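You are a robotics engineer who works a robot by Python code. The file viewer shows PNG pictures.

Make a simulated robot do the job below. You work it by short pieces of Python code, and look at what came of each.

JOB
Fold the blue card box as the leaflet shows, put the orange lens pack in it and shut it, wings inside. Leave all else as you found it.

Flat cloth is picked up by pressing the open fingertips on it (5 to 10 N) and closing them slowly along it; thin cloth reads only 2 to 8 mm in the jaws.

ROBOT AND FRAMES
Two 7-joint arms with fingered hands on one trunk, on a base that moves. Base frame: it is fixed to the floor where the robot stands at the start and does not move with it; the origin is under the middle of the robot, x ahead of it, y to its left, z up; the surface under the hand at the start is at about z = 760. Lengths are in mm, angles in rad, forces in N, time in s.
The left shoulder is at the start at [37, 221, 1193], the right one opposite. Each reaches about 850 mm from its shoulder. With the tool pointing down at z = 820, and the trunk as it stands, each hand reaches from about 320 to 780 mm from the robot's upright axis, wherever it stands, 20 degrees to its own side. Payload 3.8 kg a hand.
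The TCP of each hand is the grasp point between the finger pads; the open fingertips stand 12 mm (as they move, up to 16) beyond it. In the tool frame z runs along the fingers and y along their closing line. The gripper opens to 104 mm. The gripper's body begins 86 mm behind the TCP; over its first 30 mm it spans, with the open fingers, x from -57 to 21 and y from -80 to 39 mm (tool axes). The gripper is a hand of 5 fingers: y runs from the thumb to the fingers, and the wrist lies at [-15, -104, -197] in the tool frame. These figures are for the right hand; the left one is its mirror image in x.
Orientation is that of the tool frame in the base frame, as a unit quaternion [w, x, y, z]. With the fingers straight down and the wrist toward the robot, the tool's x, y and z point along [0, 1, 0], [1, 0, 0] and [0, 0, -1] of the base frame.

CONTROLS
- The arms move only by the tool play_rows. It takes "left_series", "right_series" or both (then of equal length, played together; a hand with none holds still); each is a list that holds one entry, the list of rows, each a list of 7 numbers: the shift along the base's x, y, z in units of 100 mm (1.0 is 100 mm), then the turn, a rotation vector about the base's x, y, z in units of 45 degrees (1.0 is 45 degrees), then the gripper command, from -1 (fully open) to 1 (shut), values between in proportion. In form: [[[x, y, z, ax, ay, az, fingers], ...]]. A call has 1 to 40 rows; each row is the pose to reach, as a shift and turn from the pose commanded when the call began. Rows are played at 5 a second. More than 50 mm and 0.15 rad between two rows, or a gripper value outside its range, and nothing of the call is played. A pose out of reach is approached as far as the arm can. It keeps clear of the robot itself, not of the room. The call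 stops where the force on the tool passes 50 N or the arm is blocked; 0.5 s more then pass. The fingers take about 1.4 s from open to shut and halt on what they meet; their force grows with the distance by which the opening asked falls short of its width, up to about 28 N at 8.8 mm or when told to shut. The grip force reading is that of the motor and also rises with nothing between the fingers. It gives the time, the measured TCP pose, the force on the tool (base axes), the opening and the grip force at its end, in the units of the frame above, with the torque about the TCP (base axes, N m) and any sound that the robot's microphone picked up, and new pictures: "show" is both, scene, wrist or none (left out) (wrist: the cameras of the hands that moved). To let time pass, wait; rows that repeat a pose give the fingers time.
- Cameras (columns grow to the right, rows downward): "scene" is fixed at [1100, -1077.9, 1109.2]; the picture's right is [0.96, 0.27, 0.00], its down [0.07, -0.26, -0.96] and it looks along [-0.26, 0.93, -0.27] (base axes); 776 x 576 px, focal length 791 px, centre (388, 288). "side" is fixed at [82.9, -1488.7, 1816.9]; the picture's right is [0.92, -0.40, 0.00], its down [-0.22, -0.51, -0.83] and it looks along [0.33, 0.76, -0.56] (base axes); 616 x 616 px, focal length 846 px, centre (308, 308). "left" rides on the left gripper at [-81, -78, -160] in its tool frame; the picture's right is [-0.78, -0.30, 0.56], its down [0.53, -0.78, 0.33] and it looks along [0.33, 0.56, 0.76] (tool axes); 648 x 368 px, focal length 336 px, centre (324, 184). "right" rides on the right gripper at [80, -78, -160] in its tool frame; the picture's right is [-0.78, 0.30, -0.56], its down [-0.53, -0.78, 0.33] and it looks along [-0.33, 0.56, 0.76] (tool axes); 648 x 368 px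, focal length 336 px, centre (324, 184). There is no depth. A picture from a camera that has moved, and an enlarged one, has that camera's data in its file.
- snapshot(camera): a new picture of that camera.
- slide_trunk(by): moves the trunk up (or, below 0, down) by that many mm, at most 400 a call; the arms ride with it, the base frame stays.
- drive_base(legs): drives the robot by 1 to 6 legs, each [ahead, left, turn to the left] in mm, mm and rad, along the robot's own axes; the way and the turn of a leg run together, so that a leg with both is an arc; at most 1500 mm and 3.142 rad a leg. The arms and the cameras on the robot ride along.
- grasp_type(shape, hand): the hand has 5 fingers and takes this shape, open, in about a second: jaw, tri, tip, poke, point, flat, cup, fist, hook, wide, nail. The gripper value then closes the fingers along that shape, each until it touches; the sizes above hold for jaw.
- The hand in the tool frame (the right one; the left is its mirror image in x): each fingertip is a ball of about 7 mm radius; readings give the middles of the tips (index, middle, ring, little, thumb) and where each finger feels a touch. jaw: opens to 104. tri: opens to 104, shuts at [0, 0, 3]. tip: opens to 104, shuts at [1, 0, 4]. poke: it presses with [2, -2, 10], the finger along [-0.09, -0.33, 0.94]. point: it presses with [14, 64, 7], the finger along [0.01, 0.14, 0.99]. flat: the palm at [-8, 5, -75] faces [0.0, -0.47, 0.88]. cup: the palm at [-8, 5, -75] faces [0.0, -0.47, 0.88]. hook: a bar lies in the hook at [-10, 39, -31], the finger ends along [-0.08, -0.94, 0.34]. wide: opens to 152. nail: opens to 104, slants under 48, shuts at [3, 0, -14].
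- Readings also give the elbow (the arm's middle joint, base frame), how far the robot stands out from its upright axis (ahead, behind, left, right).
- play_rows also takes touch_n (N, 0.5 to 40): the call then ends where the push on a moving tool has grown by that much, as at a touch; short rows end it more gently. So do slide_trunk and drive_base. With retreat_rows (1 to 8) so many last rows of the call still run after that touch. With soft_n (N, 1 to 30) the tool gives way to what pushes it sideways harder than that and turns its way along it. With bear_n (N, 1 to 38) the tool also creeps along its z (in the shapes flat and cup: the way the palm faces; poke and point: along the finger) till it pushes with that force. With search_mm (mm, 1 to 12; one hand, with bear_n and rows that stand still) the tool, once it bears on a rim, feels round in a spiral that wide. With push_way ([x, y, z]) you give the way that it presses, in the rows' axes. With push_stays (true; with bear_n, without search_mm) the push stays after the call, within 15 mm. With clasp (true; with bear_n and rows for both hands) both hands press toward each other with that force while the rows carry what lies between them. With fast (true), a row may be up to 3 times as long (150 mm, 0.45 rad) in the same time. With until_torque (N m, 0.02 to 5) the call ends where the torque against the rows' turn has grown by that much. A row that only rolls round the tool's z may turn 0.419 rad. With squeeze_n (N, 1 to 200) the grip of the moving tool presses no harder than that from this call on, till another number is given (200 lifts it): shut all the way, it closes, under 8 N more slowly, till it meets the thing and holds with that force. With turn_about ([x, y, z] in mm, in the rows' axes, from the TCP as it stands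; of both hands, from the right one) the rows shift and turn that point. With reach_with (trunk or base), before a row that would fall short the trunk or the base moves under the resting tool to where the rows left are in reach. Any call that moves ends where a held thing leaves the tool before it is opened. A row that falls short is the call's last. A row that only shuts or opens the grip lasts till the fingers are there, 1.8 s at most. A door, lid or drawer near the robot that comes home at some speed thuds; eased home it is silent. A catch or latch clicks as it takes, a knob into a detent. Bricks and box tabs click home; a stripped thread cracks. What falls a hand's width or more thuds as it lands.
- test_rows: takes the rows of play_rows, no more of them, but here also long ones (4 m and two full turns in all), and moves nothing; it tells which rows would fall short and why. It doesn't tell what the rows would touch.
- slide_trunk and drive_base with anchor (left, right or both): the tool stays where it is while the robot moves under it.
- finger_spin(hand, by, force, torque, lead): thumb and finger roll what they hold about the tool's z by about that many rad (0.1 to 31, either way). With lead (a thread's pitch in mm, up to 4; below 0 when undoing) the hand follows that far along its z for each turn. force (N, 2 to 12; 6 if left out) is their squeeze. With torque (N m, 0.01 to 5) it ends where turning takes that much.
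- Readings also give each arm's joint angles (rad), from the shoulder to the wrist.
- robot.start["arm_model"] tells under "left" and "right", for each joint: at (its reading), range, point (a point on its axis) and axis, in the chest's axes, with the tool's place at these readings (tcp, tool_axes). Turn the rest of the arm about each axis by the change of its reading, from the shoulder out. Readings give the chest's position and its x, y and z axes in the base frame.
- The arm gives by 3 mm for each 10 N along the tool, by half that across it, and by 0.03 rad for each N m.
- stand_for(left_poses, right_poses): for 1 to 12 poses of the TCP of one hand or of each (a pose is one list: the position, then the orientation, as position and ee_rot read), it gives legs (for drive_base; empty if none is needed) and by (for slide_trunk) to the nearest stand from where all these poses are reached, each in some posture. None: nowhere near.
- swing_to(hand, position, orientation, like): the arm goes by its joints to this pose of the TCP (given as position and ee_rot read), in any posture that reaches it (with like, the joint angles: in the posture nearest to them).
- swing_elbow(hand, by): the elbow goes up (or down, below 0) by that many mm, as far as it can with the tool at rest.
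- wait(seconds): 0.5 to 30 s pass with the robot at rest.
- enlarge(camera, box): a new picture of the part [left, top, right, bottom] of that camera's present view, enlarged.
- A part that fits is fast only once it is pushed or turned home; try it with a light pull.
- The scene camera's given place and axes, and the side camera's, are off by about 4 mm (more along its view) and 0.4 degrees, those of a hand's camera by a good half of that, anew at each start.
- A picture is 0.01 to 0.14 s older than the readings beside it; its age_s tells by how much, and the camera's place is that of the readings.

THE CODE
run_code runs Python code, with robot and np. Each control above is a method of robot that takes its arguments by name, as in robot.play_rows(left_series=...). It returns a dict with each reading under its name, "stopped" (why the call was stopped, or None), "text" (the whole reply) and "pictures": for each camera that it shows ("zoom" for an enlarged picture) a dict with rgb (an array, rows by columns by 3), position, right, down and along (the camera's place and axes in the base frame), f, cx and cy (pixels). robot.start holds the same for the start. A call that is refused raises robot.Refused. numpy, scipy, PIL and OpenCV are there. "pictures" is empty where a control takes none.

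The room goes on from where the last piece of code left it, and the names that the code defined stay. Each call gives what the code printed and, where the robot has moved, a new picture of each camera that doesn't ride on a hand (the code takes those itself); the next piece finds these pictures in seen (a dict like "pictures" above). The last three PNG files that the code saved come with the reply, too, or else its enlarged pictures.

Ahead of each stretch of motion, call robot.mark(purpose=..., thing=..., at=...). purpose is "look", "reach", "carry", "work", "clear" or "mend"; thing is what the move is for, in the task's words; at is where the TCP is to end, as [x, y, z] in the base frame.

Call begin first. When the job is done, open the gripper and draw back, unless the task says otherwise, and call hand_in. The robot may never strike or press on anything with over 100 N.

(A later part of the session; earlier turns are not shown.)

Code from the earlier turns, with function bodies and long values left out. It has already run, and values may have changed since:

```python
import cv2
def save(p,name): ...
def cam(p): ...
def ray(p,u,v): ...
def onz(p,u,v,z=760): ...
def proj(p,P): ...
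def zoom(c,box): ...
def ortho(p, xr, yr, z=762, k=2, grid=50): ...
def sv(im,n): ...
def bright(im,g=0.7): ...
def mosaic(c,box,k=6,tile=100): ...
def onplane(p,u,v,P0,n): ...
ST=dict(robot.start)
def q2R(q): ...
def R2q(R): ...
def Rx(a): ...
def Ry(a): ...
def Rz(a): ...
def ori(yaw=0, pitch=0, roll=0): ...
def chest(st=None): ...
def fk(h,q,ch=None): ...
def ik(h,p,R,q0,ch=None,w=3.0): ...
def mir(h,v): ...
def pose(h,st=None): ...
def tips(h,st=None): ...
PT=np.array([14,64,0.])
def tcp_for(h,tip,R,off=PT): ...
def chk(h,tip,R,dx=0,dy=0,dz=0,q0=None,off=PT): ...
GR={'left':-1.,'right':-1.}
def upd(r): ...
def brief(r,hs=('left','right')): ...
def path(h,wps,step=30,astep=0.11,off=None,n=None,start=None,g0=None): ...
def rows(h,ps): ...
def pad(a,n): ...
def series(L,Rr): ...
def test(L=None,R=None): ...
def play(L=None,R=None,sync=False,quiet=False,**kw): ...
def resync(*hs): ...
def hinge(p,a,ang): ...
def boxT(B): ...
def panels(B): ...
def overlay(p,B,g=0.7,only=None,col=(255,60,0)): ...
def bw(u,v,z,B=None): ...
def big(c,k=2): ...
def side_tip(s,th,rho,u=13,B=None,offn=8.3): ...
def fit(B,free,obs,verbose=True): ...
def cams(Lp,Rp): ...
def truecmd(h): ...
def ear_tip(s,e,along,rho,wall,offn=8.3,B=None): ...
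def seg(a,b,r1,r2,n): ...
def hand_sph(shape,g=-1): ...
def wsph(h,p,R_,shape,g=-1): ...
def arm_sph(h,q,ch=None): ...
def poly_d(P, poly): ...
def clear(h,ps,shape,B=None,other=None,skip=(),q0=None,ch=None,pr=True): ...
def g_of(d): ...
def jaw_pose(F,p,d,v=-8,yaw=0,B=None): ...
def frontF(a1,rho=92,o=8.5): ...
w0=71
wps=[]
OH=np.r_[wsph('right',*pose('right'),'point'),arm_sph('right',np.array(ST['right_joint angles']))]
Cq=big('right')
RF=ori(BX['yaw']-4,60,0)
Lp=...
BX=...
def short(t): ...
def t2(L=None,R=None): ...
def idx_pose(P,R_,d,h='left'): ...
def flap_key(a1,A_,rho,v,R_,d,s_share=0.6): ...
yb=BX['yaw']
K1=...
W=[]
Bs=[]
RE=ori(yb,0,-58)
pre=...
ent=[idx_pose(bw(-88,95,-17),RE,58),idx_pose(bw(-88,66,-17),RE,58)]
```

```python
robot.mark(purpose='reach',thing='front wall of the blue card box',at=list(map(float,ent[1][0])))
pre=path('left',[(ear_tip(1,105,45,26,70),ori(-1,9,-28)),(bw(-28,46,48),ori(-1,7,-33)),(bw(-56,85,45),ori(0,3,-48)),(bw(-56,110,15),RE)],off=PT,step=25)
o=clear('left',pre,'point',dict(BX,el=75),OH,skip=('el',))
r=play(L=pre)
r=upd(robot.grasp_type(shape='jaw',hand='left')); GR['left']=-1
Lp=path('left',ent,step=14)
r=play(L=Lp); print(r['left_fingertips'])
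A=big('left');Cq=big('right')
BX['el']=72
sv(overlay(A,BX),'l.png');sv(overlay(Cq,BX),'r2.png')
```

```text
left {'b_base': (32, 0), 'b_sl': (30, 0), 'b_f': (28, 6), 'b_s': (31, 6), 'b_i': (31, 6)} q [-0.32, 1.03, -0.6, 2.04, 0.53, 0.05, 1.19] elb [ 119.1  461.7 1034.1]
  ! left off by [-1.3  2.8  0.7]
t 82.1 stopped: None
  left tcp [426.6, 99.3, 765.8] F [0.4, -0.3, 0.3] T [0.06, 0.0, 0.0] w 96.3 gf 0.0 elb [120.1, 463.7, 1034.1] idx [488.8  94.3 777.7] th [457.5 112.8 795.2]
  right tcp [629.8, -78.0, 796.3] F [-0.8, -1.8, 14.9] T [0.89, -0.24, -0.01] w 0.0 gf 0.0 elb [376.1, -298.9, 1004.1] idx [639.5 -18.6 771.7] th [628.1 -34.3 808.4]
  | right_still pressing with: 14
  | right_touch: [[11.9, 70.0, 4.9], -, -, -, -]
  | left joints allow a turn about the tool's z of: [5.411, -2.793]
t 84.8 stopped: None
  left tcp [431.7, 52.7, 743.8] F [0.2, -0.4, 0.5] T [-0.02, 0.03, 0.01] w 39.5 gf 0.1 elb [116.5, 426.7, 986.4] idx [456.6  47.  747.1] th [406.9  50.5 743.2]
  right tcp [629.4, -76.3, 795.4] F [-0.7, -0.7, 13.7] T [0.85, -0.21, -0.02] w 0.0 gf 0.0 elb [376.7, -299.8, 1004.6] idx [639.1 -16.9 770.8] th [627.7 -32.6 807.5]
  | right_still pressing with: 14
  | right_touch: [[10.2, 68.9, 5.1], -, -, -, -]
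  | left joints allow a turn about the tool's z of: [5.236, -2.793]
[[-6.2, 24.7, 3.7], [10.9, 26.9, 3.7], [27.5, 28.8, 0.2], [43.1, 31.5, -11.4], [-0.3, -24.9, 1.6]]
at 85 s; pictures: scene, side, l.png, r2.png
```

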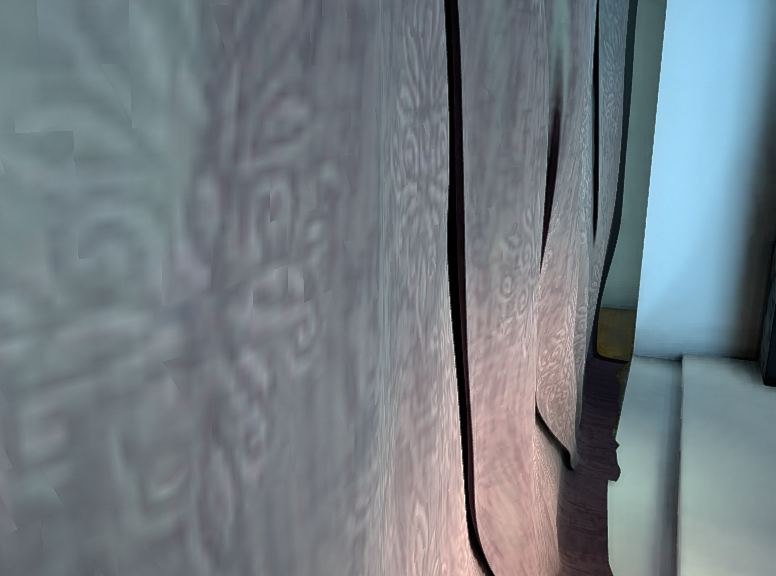

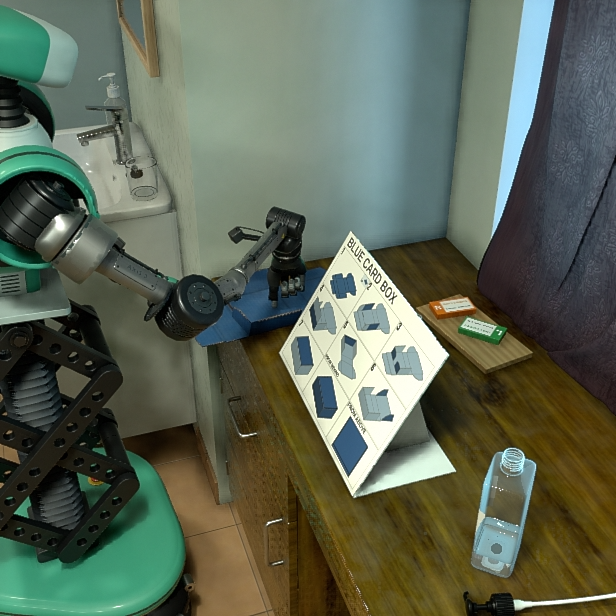

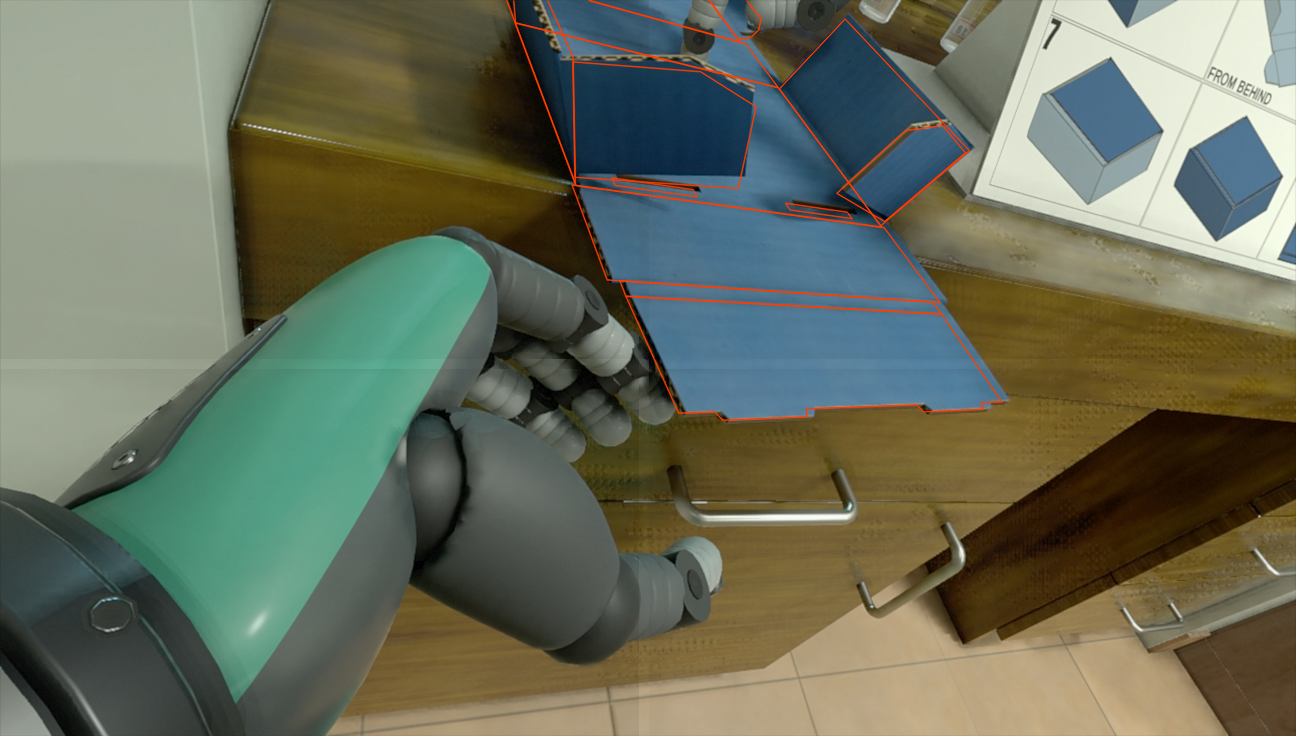

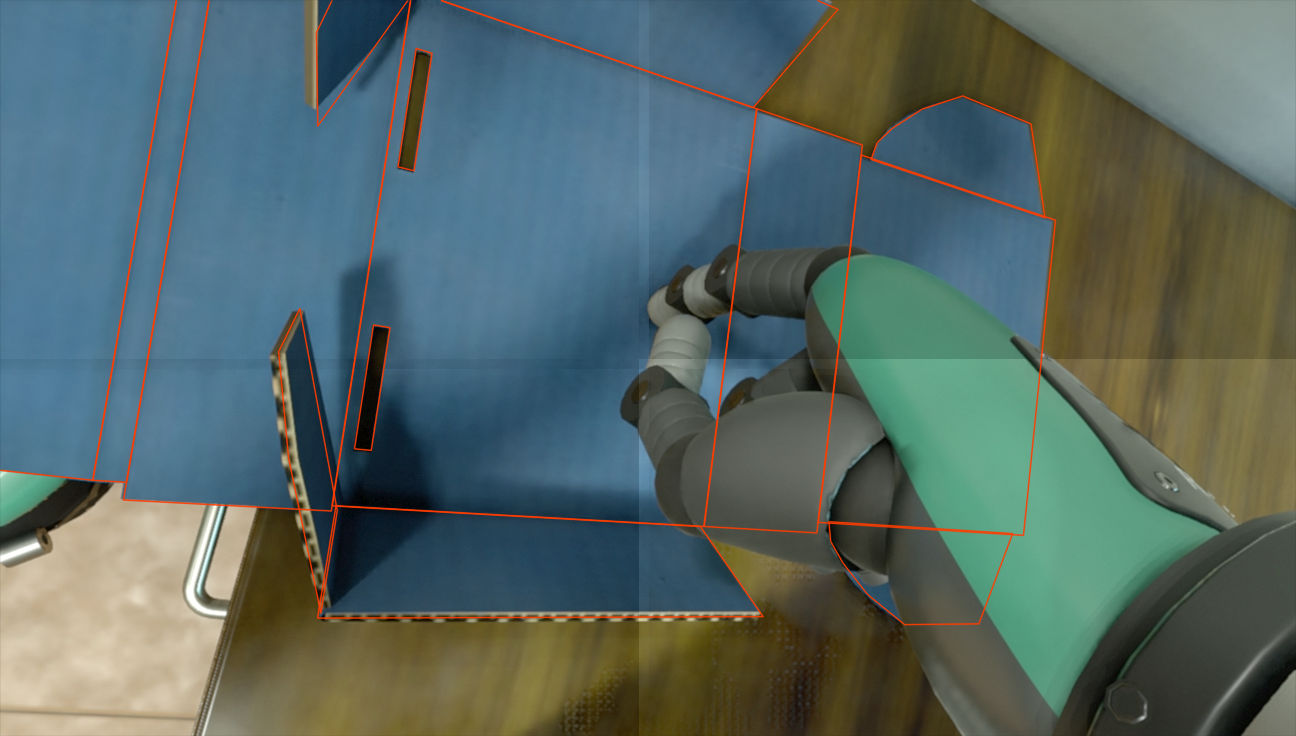

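```python
def g_of(d): return float(np.clip((116.8-d)/57.7-1,-1,1))
K1=[(0,0,29,64,ori(yb,0,-58),50),(15,0,30,63,ori(yb,2,-57),50),(30,0,32,62,ori(yb,6,-55),50),(45,0,33,60,ori(yb,11,-52),50),(60,0,34,56,ori(yb,17,-48),50),(75,0,35,50,ori(yb-1,22,-42),50),(88,0,35,42,ori(yb-2,26,-35),50)]
W=[flap_key(*k)[0] for k in K1]
W=[(p,R_,GR['left']) for p,R_,g in W]
robot.mark(purpose='work',thing='front wall of the blue card box',at=list(map(float,W[-1][0])))
r=play(L=path('left',W[:4],step=12))
A=big('left');Cq=big('right')
b=dict(BX,f=45)
sv(overlay(A,b),'l.png');sv(overlay(Cq,b),'r2.png')
sv(bright(zoom('side',[180,250,300,370])['rgb']),'s.png')
```

```text
t 86.7 stopped: None
  left tcp [447.4, 43.6, 806.6] F [-1.1, 2.2, -1.0] T [-0.05, 0.03, 0.08] w 41.8 gf 0.1 elb [29.5, 352.4, 971.0] idx [475.5  40.9 812.9] th [419.3  35.9 802.6]
  right tcp [629.1, -76.7, 795.2] F [-1.1, -1.6, 13.3] T [0.78, -0.2, 0.04] w 96.1 gf 0.0 elb [376.7, -299.8, 1004.6] idx [637.8 -18.9 770.5] th [627.5 -33.  807.2]
  | left_touch: [[-11.9, 38.5, -4.5], -, -, -, -]
  | right_still pressing with: 14
  | right_touch: [[9.5, 68.3, 4.0], -, -, -, -]
  | left joints allow a turn about the tool's z of: [5.061, -0.698]
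at 87 s; pictures: scene, side, l.png, r2.png, s.png
```

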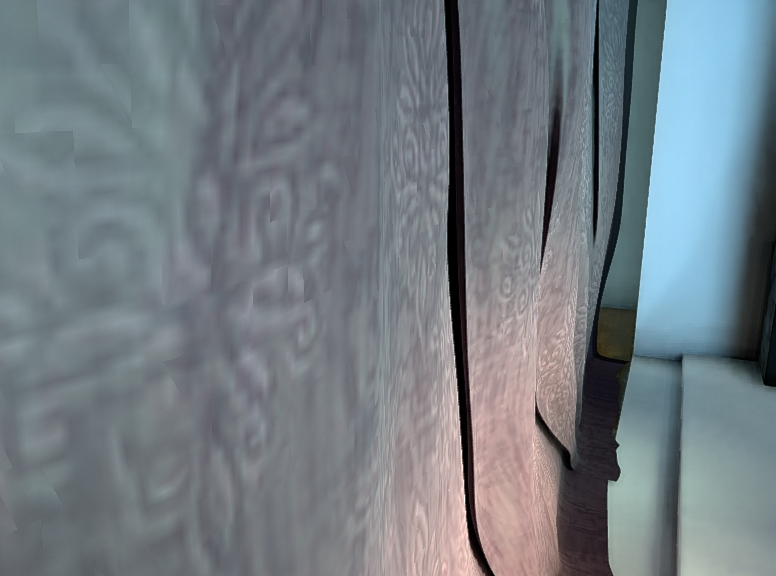

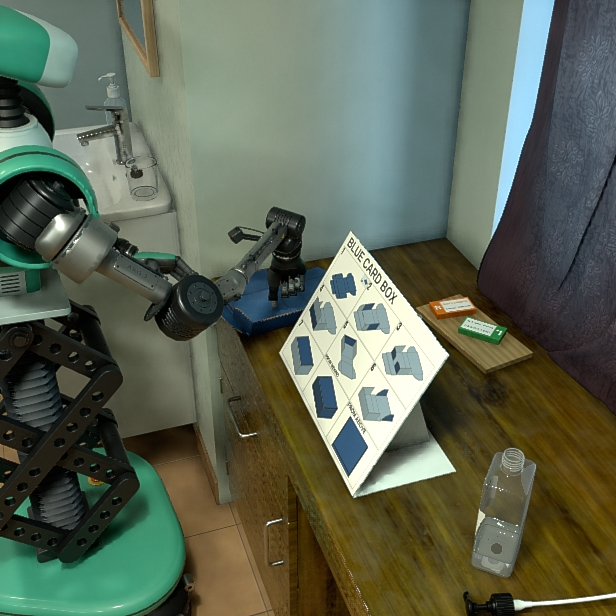

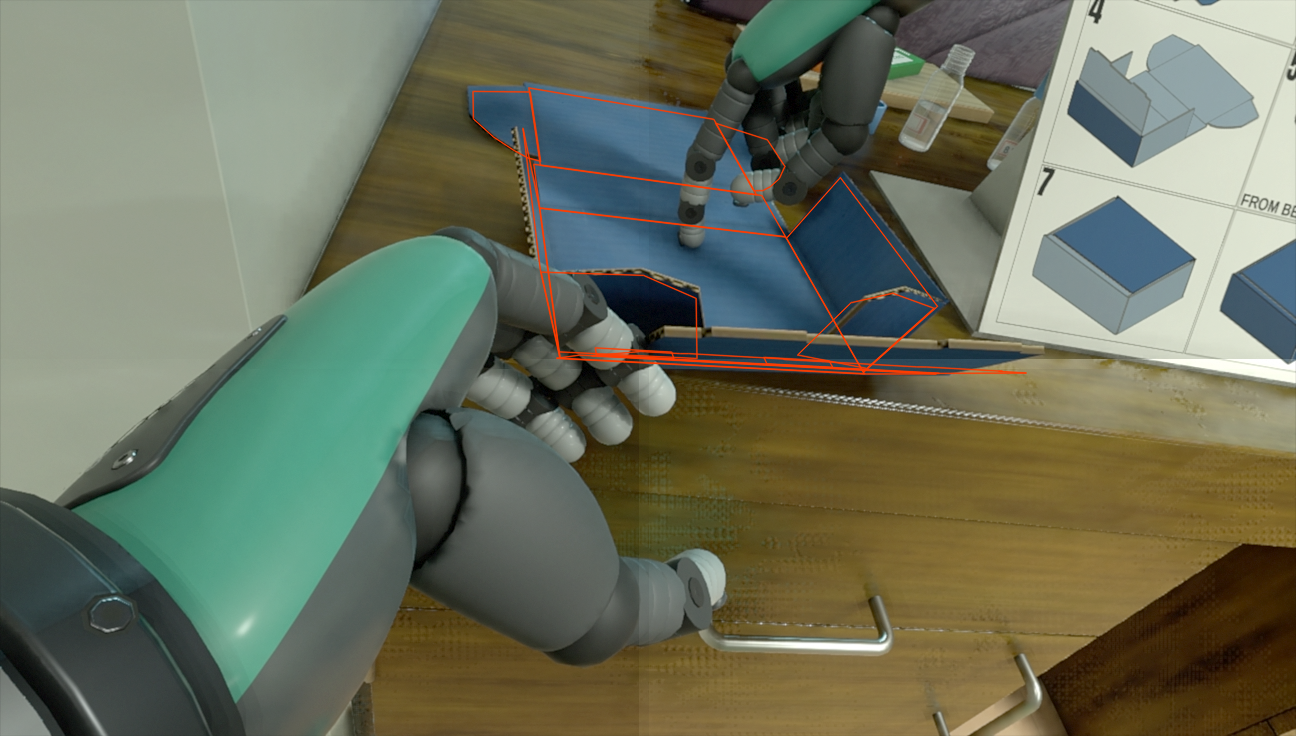

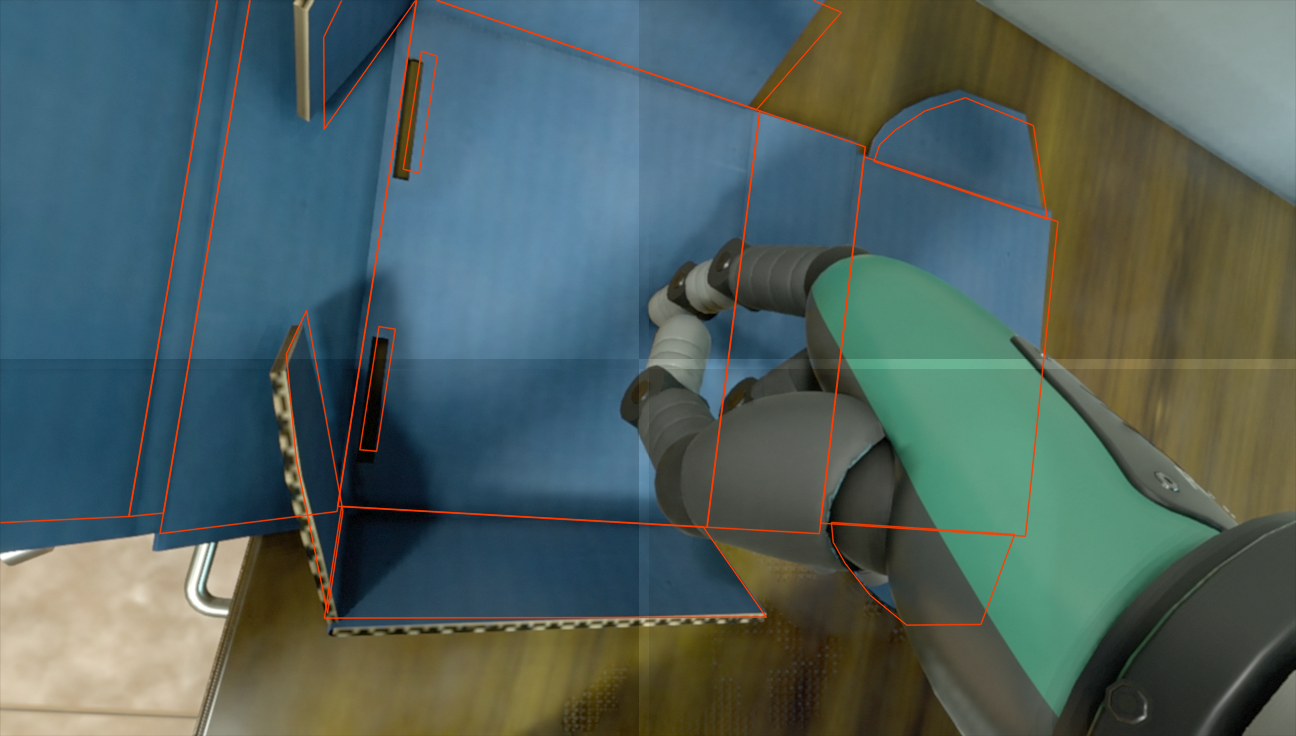

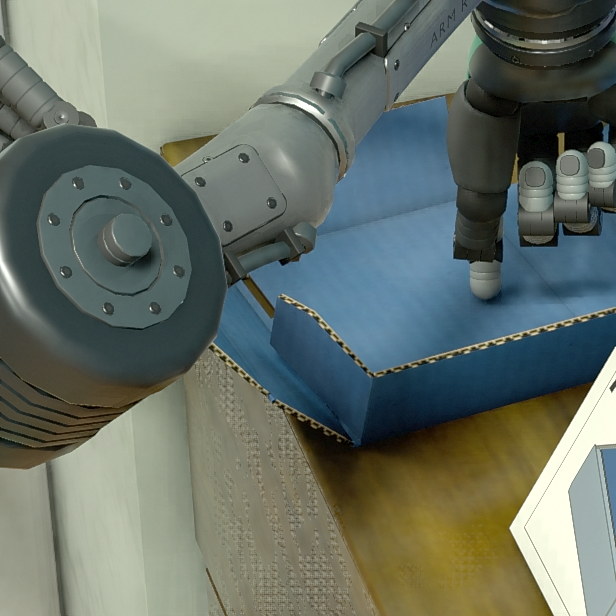

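```python
BX=fit(dict(BX,f=45),['x','y','yaw','sr','er','f','s','sl','el'],[(Cq,'sr',3,331,632),(Cq,'sr',2,766,618),(Cq,'er',4,297,325),(Cq,'slotl',2,422,60),(Cq,'slotl',1,408,180),(Cq,'slotr',1,388,338),(Cq,'l',1,1050,212),(Cq,'wl',5,1026,115),(Cq,'f',2,156,548),(Cq,'sl',2,835,0),(A,'i',10,1042,350),(A,'i',5,807,336),(A,'sl',2,516,127),(A,'el',3,699,287),(Cq,'el',4,305,121)][0:9]+[(A,'i',10,1042,350),(A,'sl',2,516,127),(A,'el',3,699,287),(Cq,'el',4,305,121)])
yb=BX['yaw']
K1=[(58,0,34,57,ori(yb-2,17,-46),50),(70,0,35,44,ori(yb-5,24,-32),50),(80,0,35,24,ori(yb-6,28,-17),50),(88,0,35,4,ori(yb-5,28,-5),50)]
W=[];Bs=[]
for k in K1:
    ps,B,o,j=flap_key(*k); W.append((ps[0],ps[1],GR['left']));Bs.append(B); print(o,j,(np.linalg.inv(boxT(BX))@np.r_[ps[0]+ps[1]@[-6,25,4],1])[:3])
OH=np.r_[wsph('right',*pose('right'),'point'),arm_sph('right',np.array(ST['right_joint angles']))]
o=clear('left',W,'jaw',Bs,OH,skip=('i',))
Lp=path('left',W,step=10); t2(L=Lp)
```

```text
{'x': 549.0, 'y': -21.2, 'yaw': 2.9, 'sr': 69.6, 'er': 74.6, 'f': 45.1, 's': 8.7, 'sl': 66.1, 'el': 72.0} res [-1.7, 0.1, 0.2, -0.1, -0.0, -0.3, 0.3, 0.7, 0.0, 0.3, 0.1, 0.2, 1.1, -0.2, 0.1, 0.2, 0.1, 1.0, -2.0, 0.2, -0.9, 3.4, -0.9, 2.5, 1.3, 0.8]
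19.5 24 [-64.   57.   65.6]
15.0 31 [-45.   44.   79.9]
13.5 33 [-29.   24.   86.8]
13.5 33 [-16.7   4.   90. ]
left {'b_el': (20, 2), 'b_f': (23, 1), 'b_s': (17, 1)} q [-0.52, -0.2, -0.59, 2.17, -0.91, -0.62, 0.56] elb [ 20.2 144.9 949.8]
every row is in reach
at 87 s; pictures: scene, side
```

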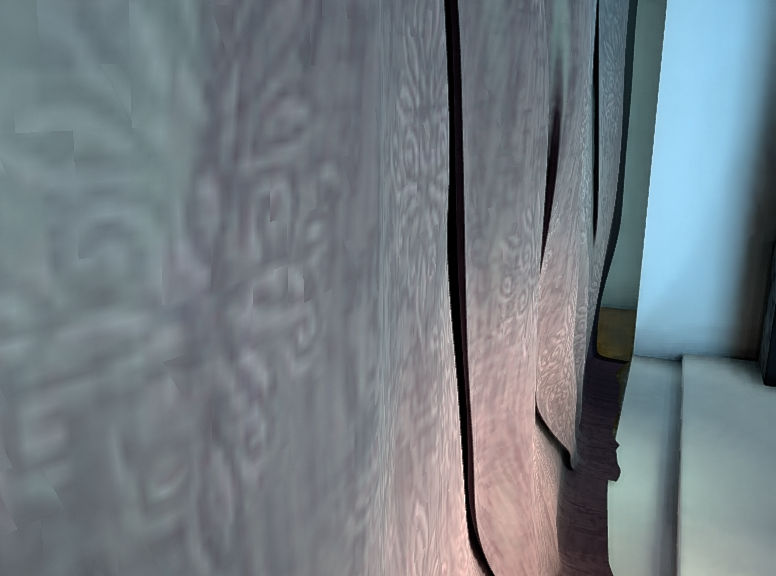

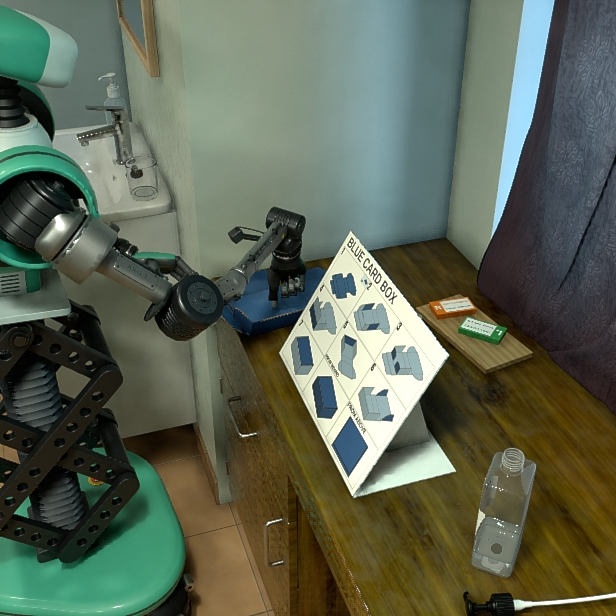

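```python
import inspect
_old=hand_sph
def hand_sph(shape,g=-1):
    if shape=='point': return _old(shape,g)
    d=max(15,116.8-57.7*(g+1)); return _old(shape,(118-d)/51.5-1)
K1=[(58,4,34,57,ori(yb-2,17,-46),50),(70,6,35,44,ori(yb-5,24,-32),50),(79,8,35,24,ori(yb-5,28,-17),50),(86,8,35,4,ori(yb-4,30,-5),50)]
W=[]
for k in K1:
    ps,B,o,j=flap_key(*k); W.append((ps[0],ps[1],GR['left'])); print(o,j,(np.linalg.inv(boxT(BX))@np.r_[ps[0]+ps[1]@[-6,25,4],1])[:3])
Lp=path('left',W,step=10); t2(L=Lp)
r=play(L=Lp)
A=big('left');Cq=big('right')
b=dict(BX,f=86,s=5,i=4,el=90,er=90)
sv(overlay(A,b),'l.png');sv(overlay(Cq,b),'r2.png')
sv(bright(zoom('side',[180,250,300,370])['rgb']),'s.png')
```

```text
15.5 24 [-58.8  57.   70. ]
11.0 31 [-37.7  44.   83.6]
9.5 33 [-21.3  24.   89. ]
9.5 33 [-10.3   4.   91. ]
every row is in reach
t 89.4 stopped: None
  left tcp [513.8, -10.4, 844.0] F [-1.6, -0.9, 0.7] T [0.0, -0.02, 0.01] w 43.4 gf 0.0 elb [87.6, 239.2, 913.1] idx [540.8 -15.3 855.7] th [489.6 -12.3 827.3]
  right tcp [629.5, -79.9, 795.0] F [0.0, -4.5, 13.7] T [0.65, -0.21, -0.07] w 0.0 gf 0.1 elb [379.0, -299.8, 1006.6] idx [638.6 -21.1 769.8] th [627.9 -36.1 806.8]
  | left_touch: [-, [11.6, 43.7, 1.0], -, -, -]
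  | right_still pressing with: 14
  | right_touch: [[9.7, 70.3, 5.1], -, -, -, -]
  | left joints allow a turn about the tool's z of: [5.76, 0.0]
at 89 s; pictures: scene, side, l.png, r2.png, s.png
```

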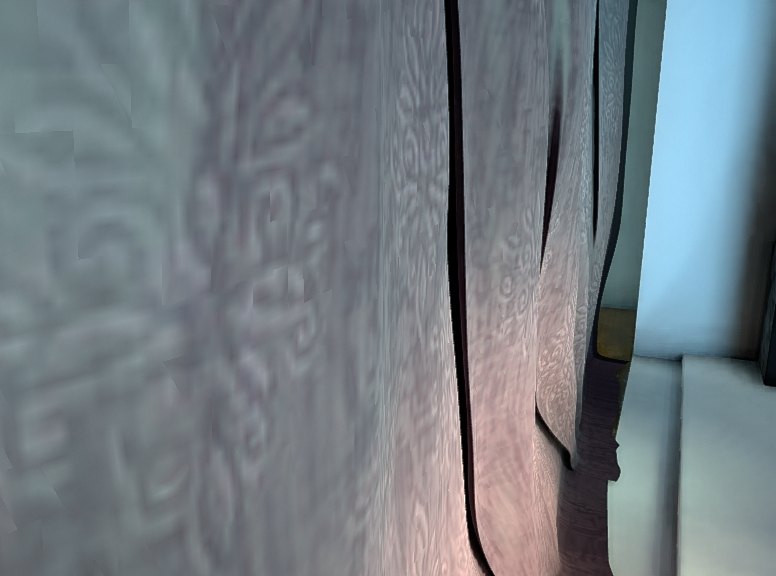

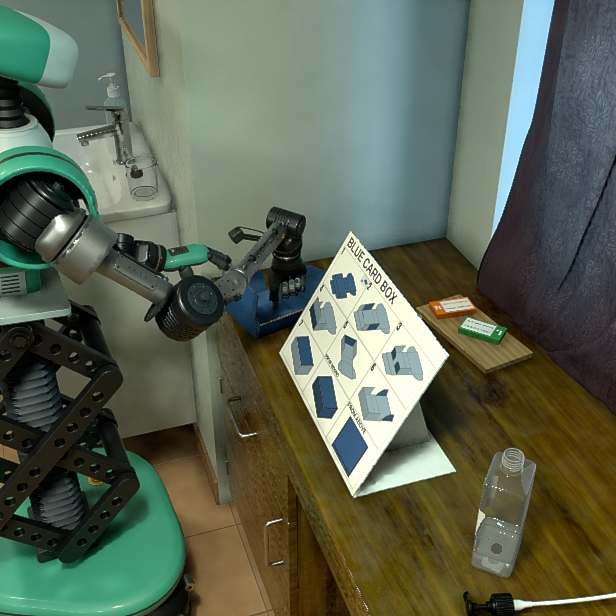

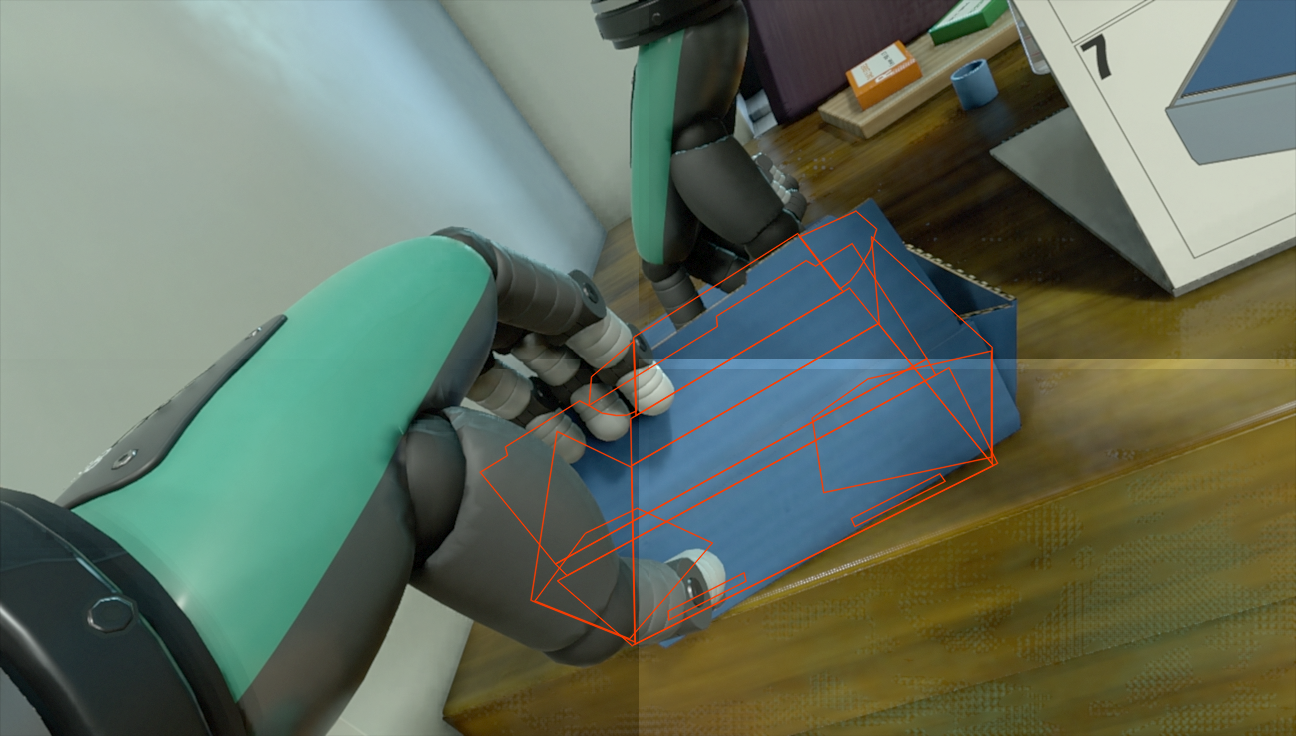

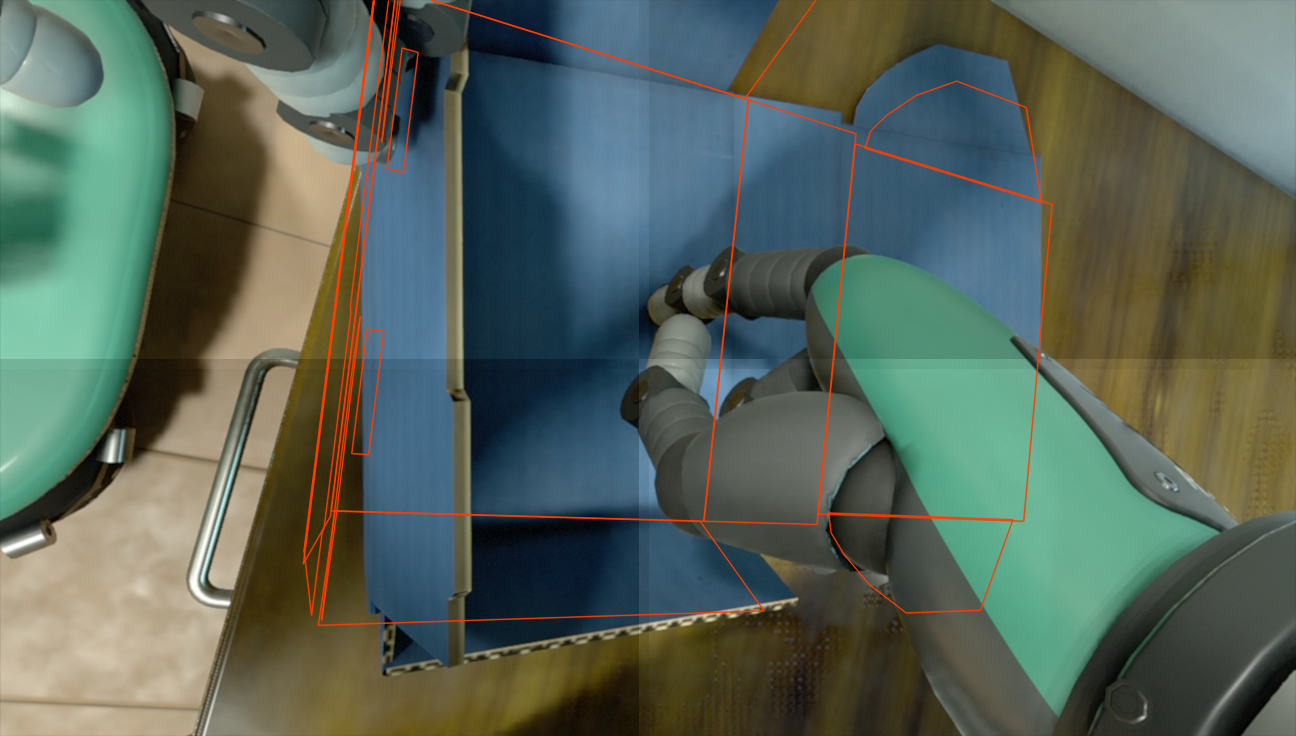

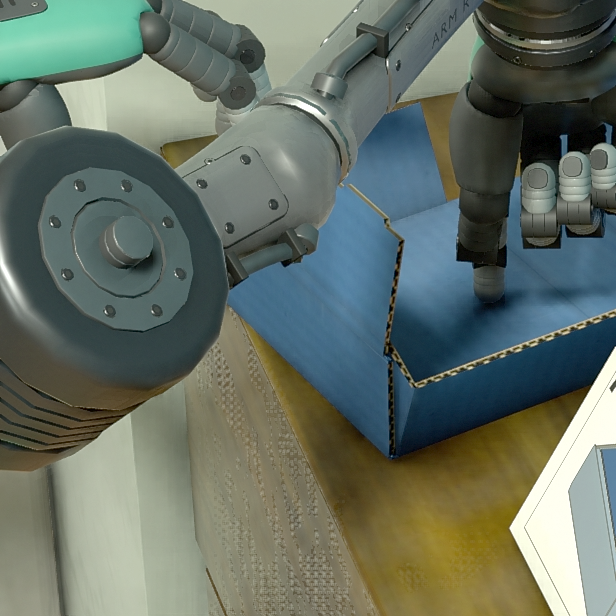

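```python
b=dict(BX,f=88,s=8,i=5,el=90,er=90,yaw=10)
BX=fit(b,['x','y','yaw','sr','f','s','i'],[(Cq,'sr',3,386,672),(Cq,'sr',2,797,601),(Cq,'l',1,1042,157),(Cq,'wl',5,1007,60),(Cq,'wl',4,938,44),(Cq,'b',1,842,113),(Cq,'i',10,456,664),(Cq,'i',7,461,400),(Cq,'i',5,453,90),(Cq,'f',2,372,614),(A,'i',10,873,200),(A,'sr',3,1015,299),(A,'f',2,962,320),(A,'f',3,1017,430)])
sv(overlay(A,BX),'l.png');sv(overlay(Cq,BX),'r2.png')
Ti=np.linalg.inv(boxT(BX))
print((Ti@np.c_[tips('left'),np.ones(5)].T).T[:,:3]); print((Ti@np.c_[tips('right'),np.ones(5)].T).T[:,:3]); print(ST['left_joint angles'])
```

```text
{'x': 552.4, 'y': -34.6, 'yaw': 9.9, 'sr': 68.8, 'f': 90.9, 's': -23.0, 'i': 39.8} res [-1.9, 2.0, 1.1, 1.4, 0.6, -0.5, 0.9, 0.3, -0.5, -0.3, -0.3, -0.5, -0.0, 2.2, 0.2, 0.7, -0.2, -0.3, 1.0, 1.6, -2.0, 2.3, -1.8, 2.9, 0.6, 1.4, -0.8, -1.6]
[[ -8.   21.1  93.7]
 [ -4.3  36.5  93.1]
 [ -3.8  53.8  93.9]
 [ -4.1  70.7 104. ]
 [-58.   32.8  65.3]]
[[ 87.3  -1.5   7.8]
 [ 85.3 -48.8  88.3]
 [ 98.3 -57.3  93.6]
 [107.7 -63.9  98.1]
 [ 74.2 -14.4  44.8]]
[-0.251, 0.124, -0.77, 2.145, -0.965, -0.913, 0.958]
at 89 s; pictures: l.png, r2.png
```

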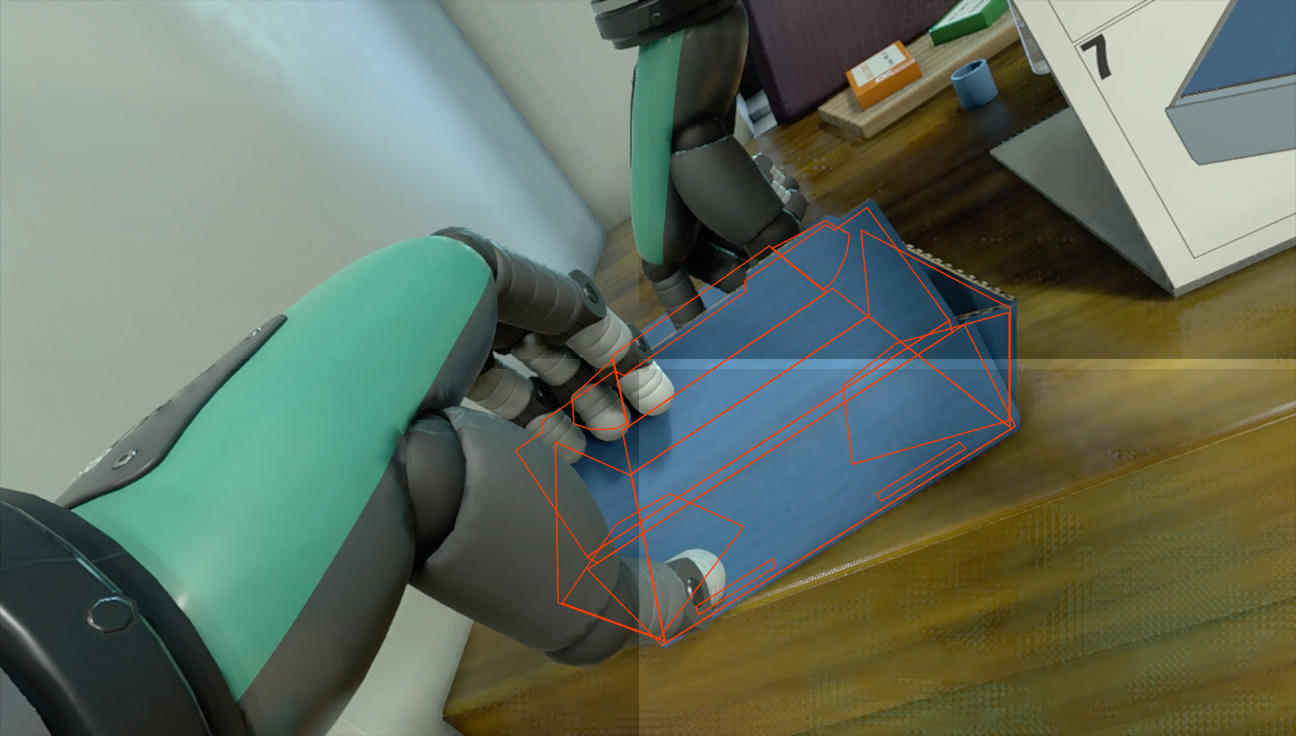

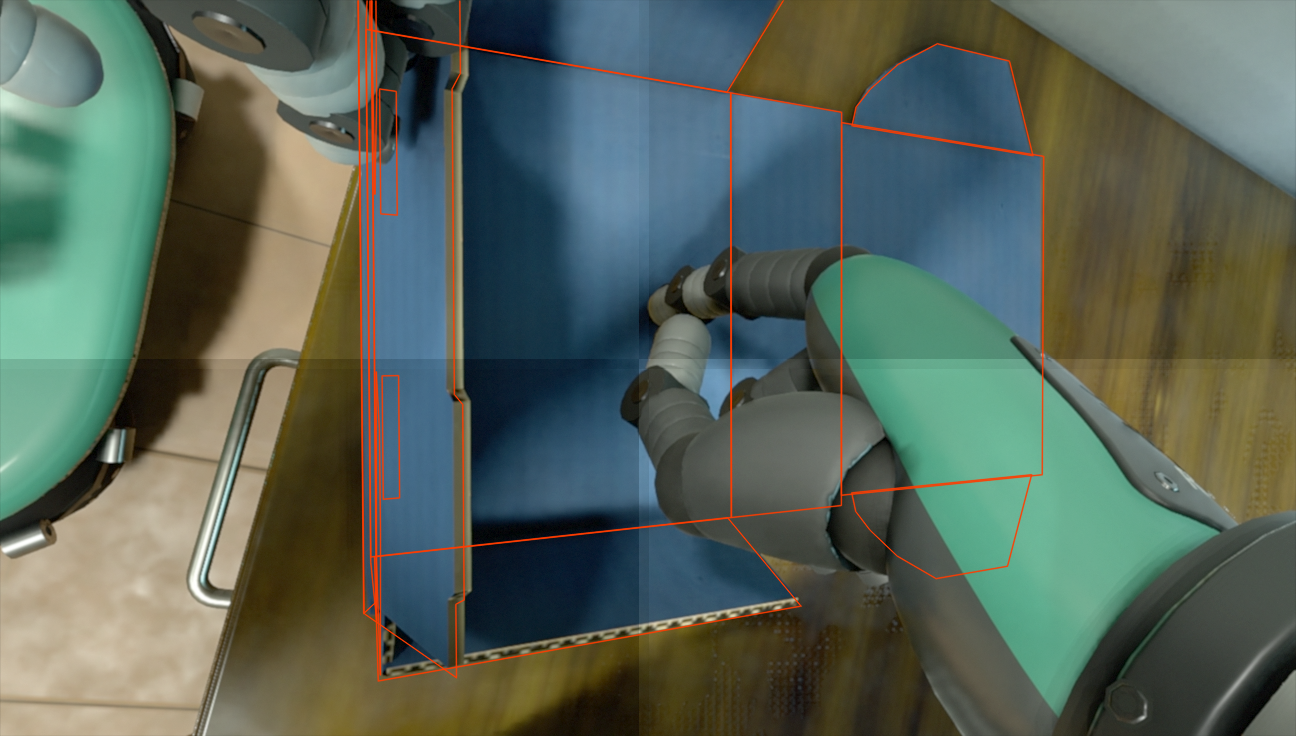

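```python
BX.update(s=7,i=5,el=90,er=90,sl=68)
yb=BX['yaw']
K2=[(91,30,35,18,ori(0,30,-3),50),(91,50,35,15,ori(2,29,-1),54),(91,70,34,13,ori(4,26,0),58),(91,95,32,12,ori(6,20,1),57),(90,120,29,12,ori(7,14,2),49),(90,150,25,12,ori(7,10,2),37),(90,178,25,12,ori(7,7,2),26)]
W=[];Bs=[]
for k in K2:
    ps,B,o,j=flap_key(*k); W.append(ps);Bs.append(B)
    print(k[:2],o,j,'idx',(Ti@np.r_[ps[0]+ps[1]@[-6,k[5]/2,4],1])[:3],'th',(Ti@np.r_[ps[0]+ps[1]@[0,-k[5]/2,2],1])[:3])
OH=np.r_[wsph('right',*pose('right'),'point'),arm_sph('right',np.array(ST['right_joint angles']))]
o=clear('left',W,'jaw',Bs,OH,skip=('i',))
o=clear('right',[(*pose('right'),-1)]*len(Bs),'point',Bs,skip=('base',))
t2(L=W)
```

```text
(91, 30) 11.5 33 idx [11.3 18.  91. ] th [-31.5  30.3  67.5]
(91, 50) 10.0 33 idx [25.4 15.  84.3] th [-21.6  27.1  59.8]
(91, 70) 9.0 33 idx [34.8 13.  73.2] th [-17.3  24.4  49.6]
(91, 95) 8.5 26 idx [39.5 12.  57.3] th [-14.2  22.   39.8]
(90, 120) 8.5 26 idx [36.  12.  43.5] th [-11.6  20.8  33.8]
(90, 150) 8.5 26 idx [26.9 12.  31.1] th [-9.6 20.  26.9]
(90, 178) 8.5 26 idx [16.1 12.  21.8] th [-9.6 19.3 20.8]
left {'desk': (14, 6), 'b_base': (13, 6), 'b_sl': (22, 6), 'b_el': (2, 5), 'b_er': (28, 6), 'b_f': (0, 6), 'b_s': (1, 6), 'other': (29, 3)} q [-0.03, -0.17, -0.63, 1.85, -0.72, -1.25, 0.67] elb [152.4 152.7 908.9]
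right {'desk': (2, 0), 'b_sr': (27, 0), 'b_i': (-4, 1), 'b_b': (24, 0)} q [0.87, 0.35, -0.9, 1.37, 0.88, -1.46, -0.45] elb [ 375.2 -300.4 1005.6]
every row is in reach
at 89 s; pictures: scene, side
```

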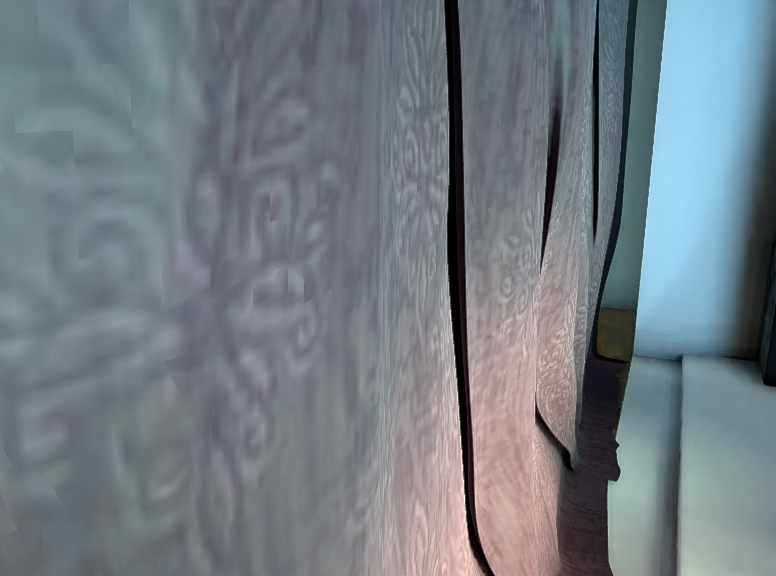

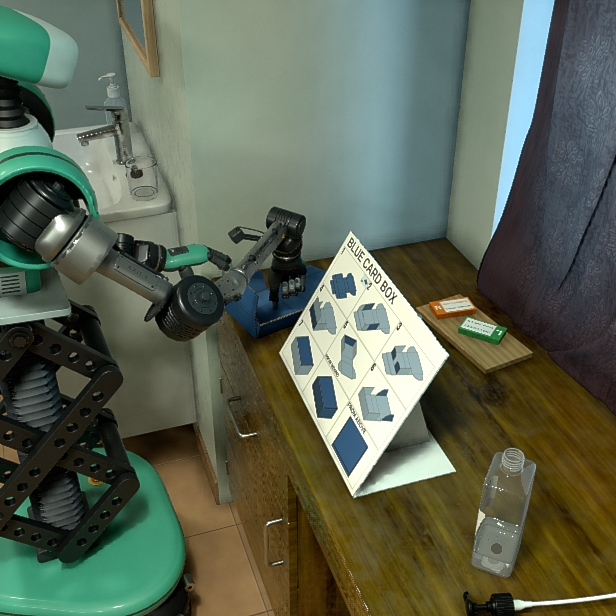

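```python
def draw_sph(p,S,im,col=(255,255,0)):
    for x,y,z,rr_ in S:
        d=(np.array([x,y,z])-np.array(p['position']))@np.array(p['along'])
        if d<30: continue
        u,v=proj(p,[x,y,z]); cv2.circle(im,(int(u),int(v)),int(rr_*p['f']/d),col,1,cv2.LINE_AA)
    return im
Zs=mosaic('side',[190,200,340,350],k=6,tile=102)
im=overlay(Zs,BX); draw_sph(Zs,wsph('right',*pose('right'),'point'),im); draw_sph(Zs,wsph('left',*pose('left'),'jaw',GR['left']),im,(0,255,255)); sv(im,'s.png')
im=overlay(Cq,dict(BX,s=35,i=22)); draw_sph(Cq,wsph('right',*pose('right'),'point')[8:],im); sv(im,'r2.png')
H=wsph('right',*pose('right'),'point'); Hb=(Ti@np.c_[H[:,:3],np.ones(len(H))].T).T[:,:3]
dd=np.hypot(Hb[:,0],Hb[:,2]-48.5)-H[:,3]; 
for j in np.argsort(dd)[:5]: print(j,Hb[j],H[j,3],dd[j])
```

```text
29 [ 51.  -54.8  79.6] 14.0 45.77510395433454
30 [ 51.  -54.8  79.6] 12.0 47.77510395433454
31 [ 57.3 -43.3  65.7] 11.5 48.28875622878817
32 [ 63.5 -31.9  51.8] 11.0 52.572916523982805
28 [ 55.9 -52.6 102.3] 15.5 62.08345868016319
at 89 s; pictures: s.png, r2.png
```

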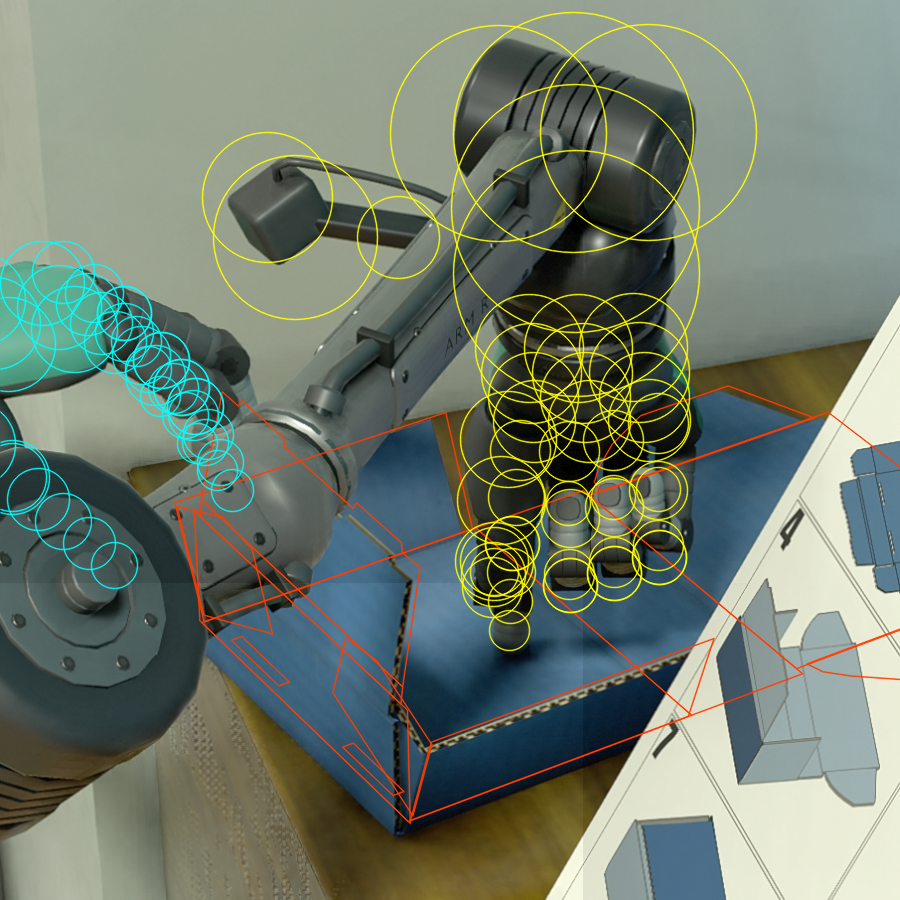

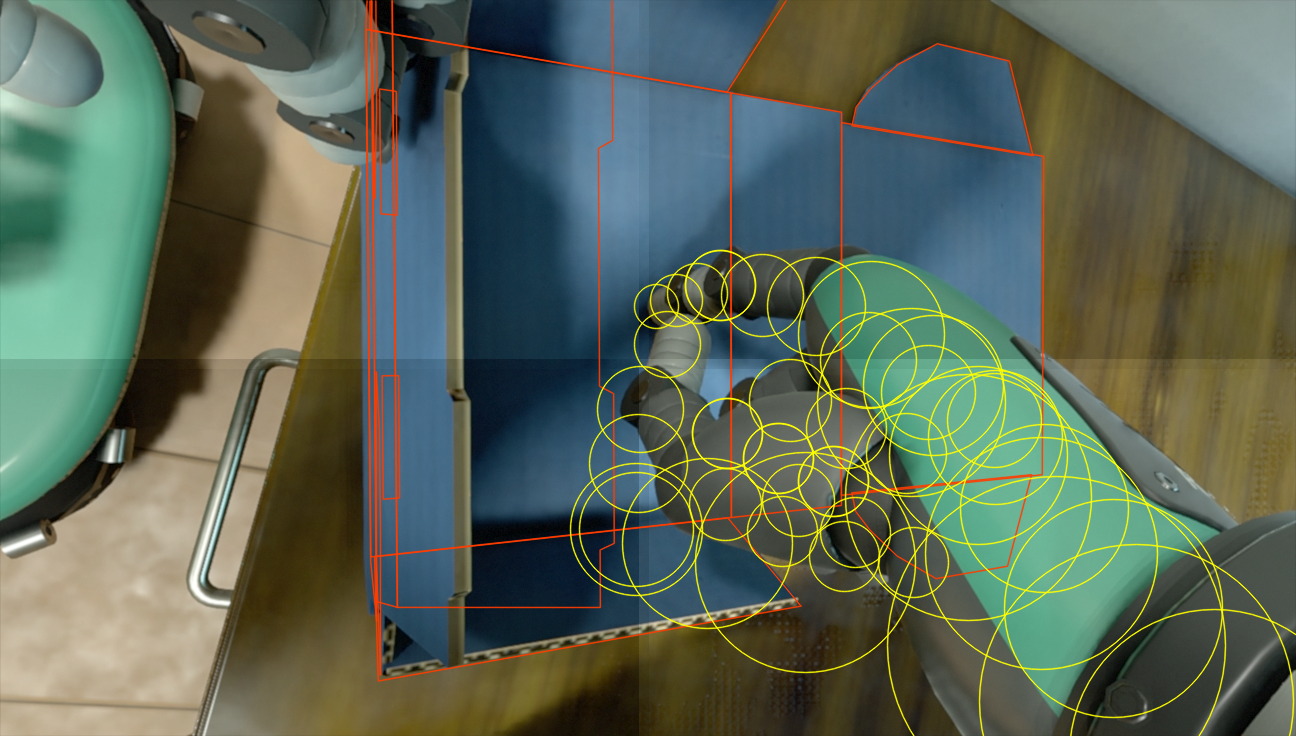

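```python
robot.mark(purpose='work',thing='inner wall of the blue card box',at=list(map(float,W[-1][0])))
W2=[(W[0][0],W[0][1],GR['left']),(W[1][0],W[1][1],GR['left'])]
r=play(L=path('left',W2,step=7))
A=big('left');Cq=big('right')
b=dict(BX,f=91,s=30,i=20)
sv(overlay(A,b),'l.png');sv(overlay(Cq,b),'r2.png')
sv(bright(zoom('side',[215,260,305,350])['rgb']),'s.png')
```

```text
t 91.1 stopped: None
  left tcp [547.9, -9.7, 838.8] F [-1.7, 0.1, 2.6] T [0.02, -0.06, 0.05] w 42.8 gf 0.0 elb [153.6, 249.7, 902.9] idx [575.3 -13.9 849.8] th [523.6 -11.8 822.4]
  right tcp [630.0, -78.5, 794.9] F [0.7, -4.0, 15.3] T [0.81, -0.22, -0.03] w 0.0 gf 0.1 elb [379.0, -299.8, 1006.6] idx [640.6 -18.7 768.5] th [628.4 -34.7 806.7]
  | left_touch: [-, [14.8, 27.1, 10.9], -, -, -]
  | right_still pressing with: 14
  | right_touch: [[10.9, 70.9, 4.0], -, -, -, -]
  | left joints allow a turn about the tool's z of: [5.411, -0.175]
at 91 s; pictures: scene, side, l.png, r2.png, s.png
```

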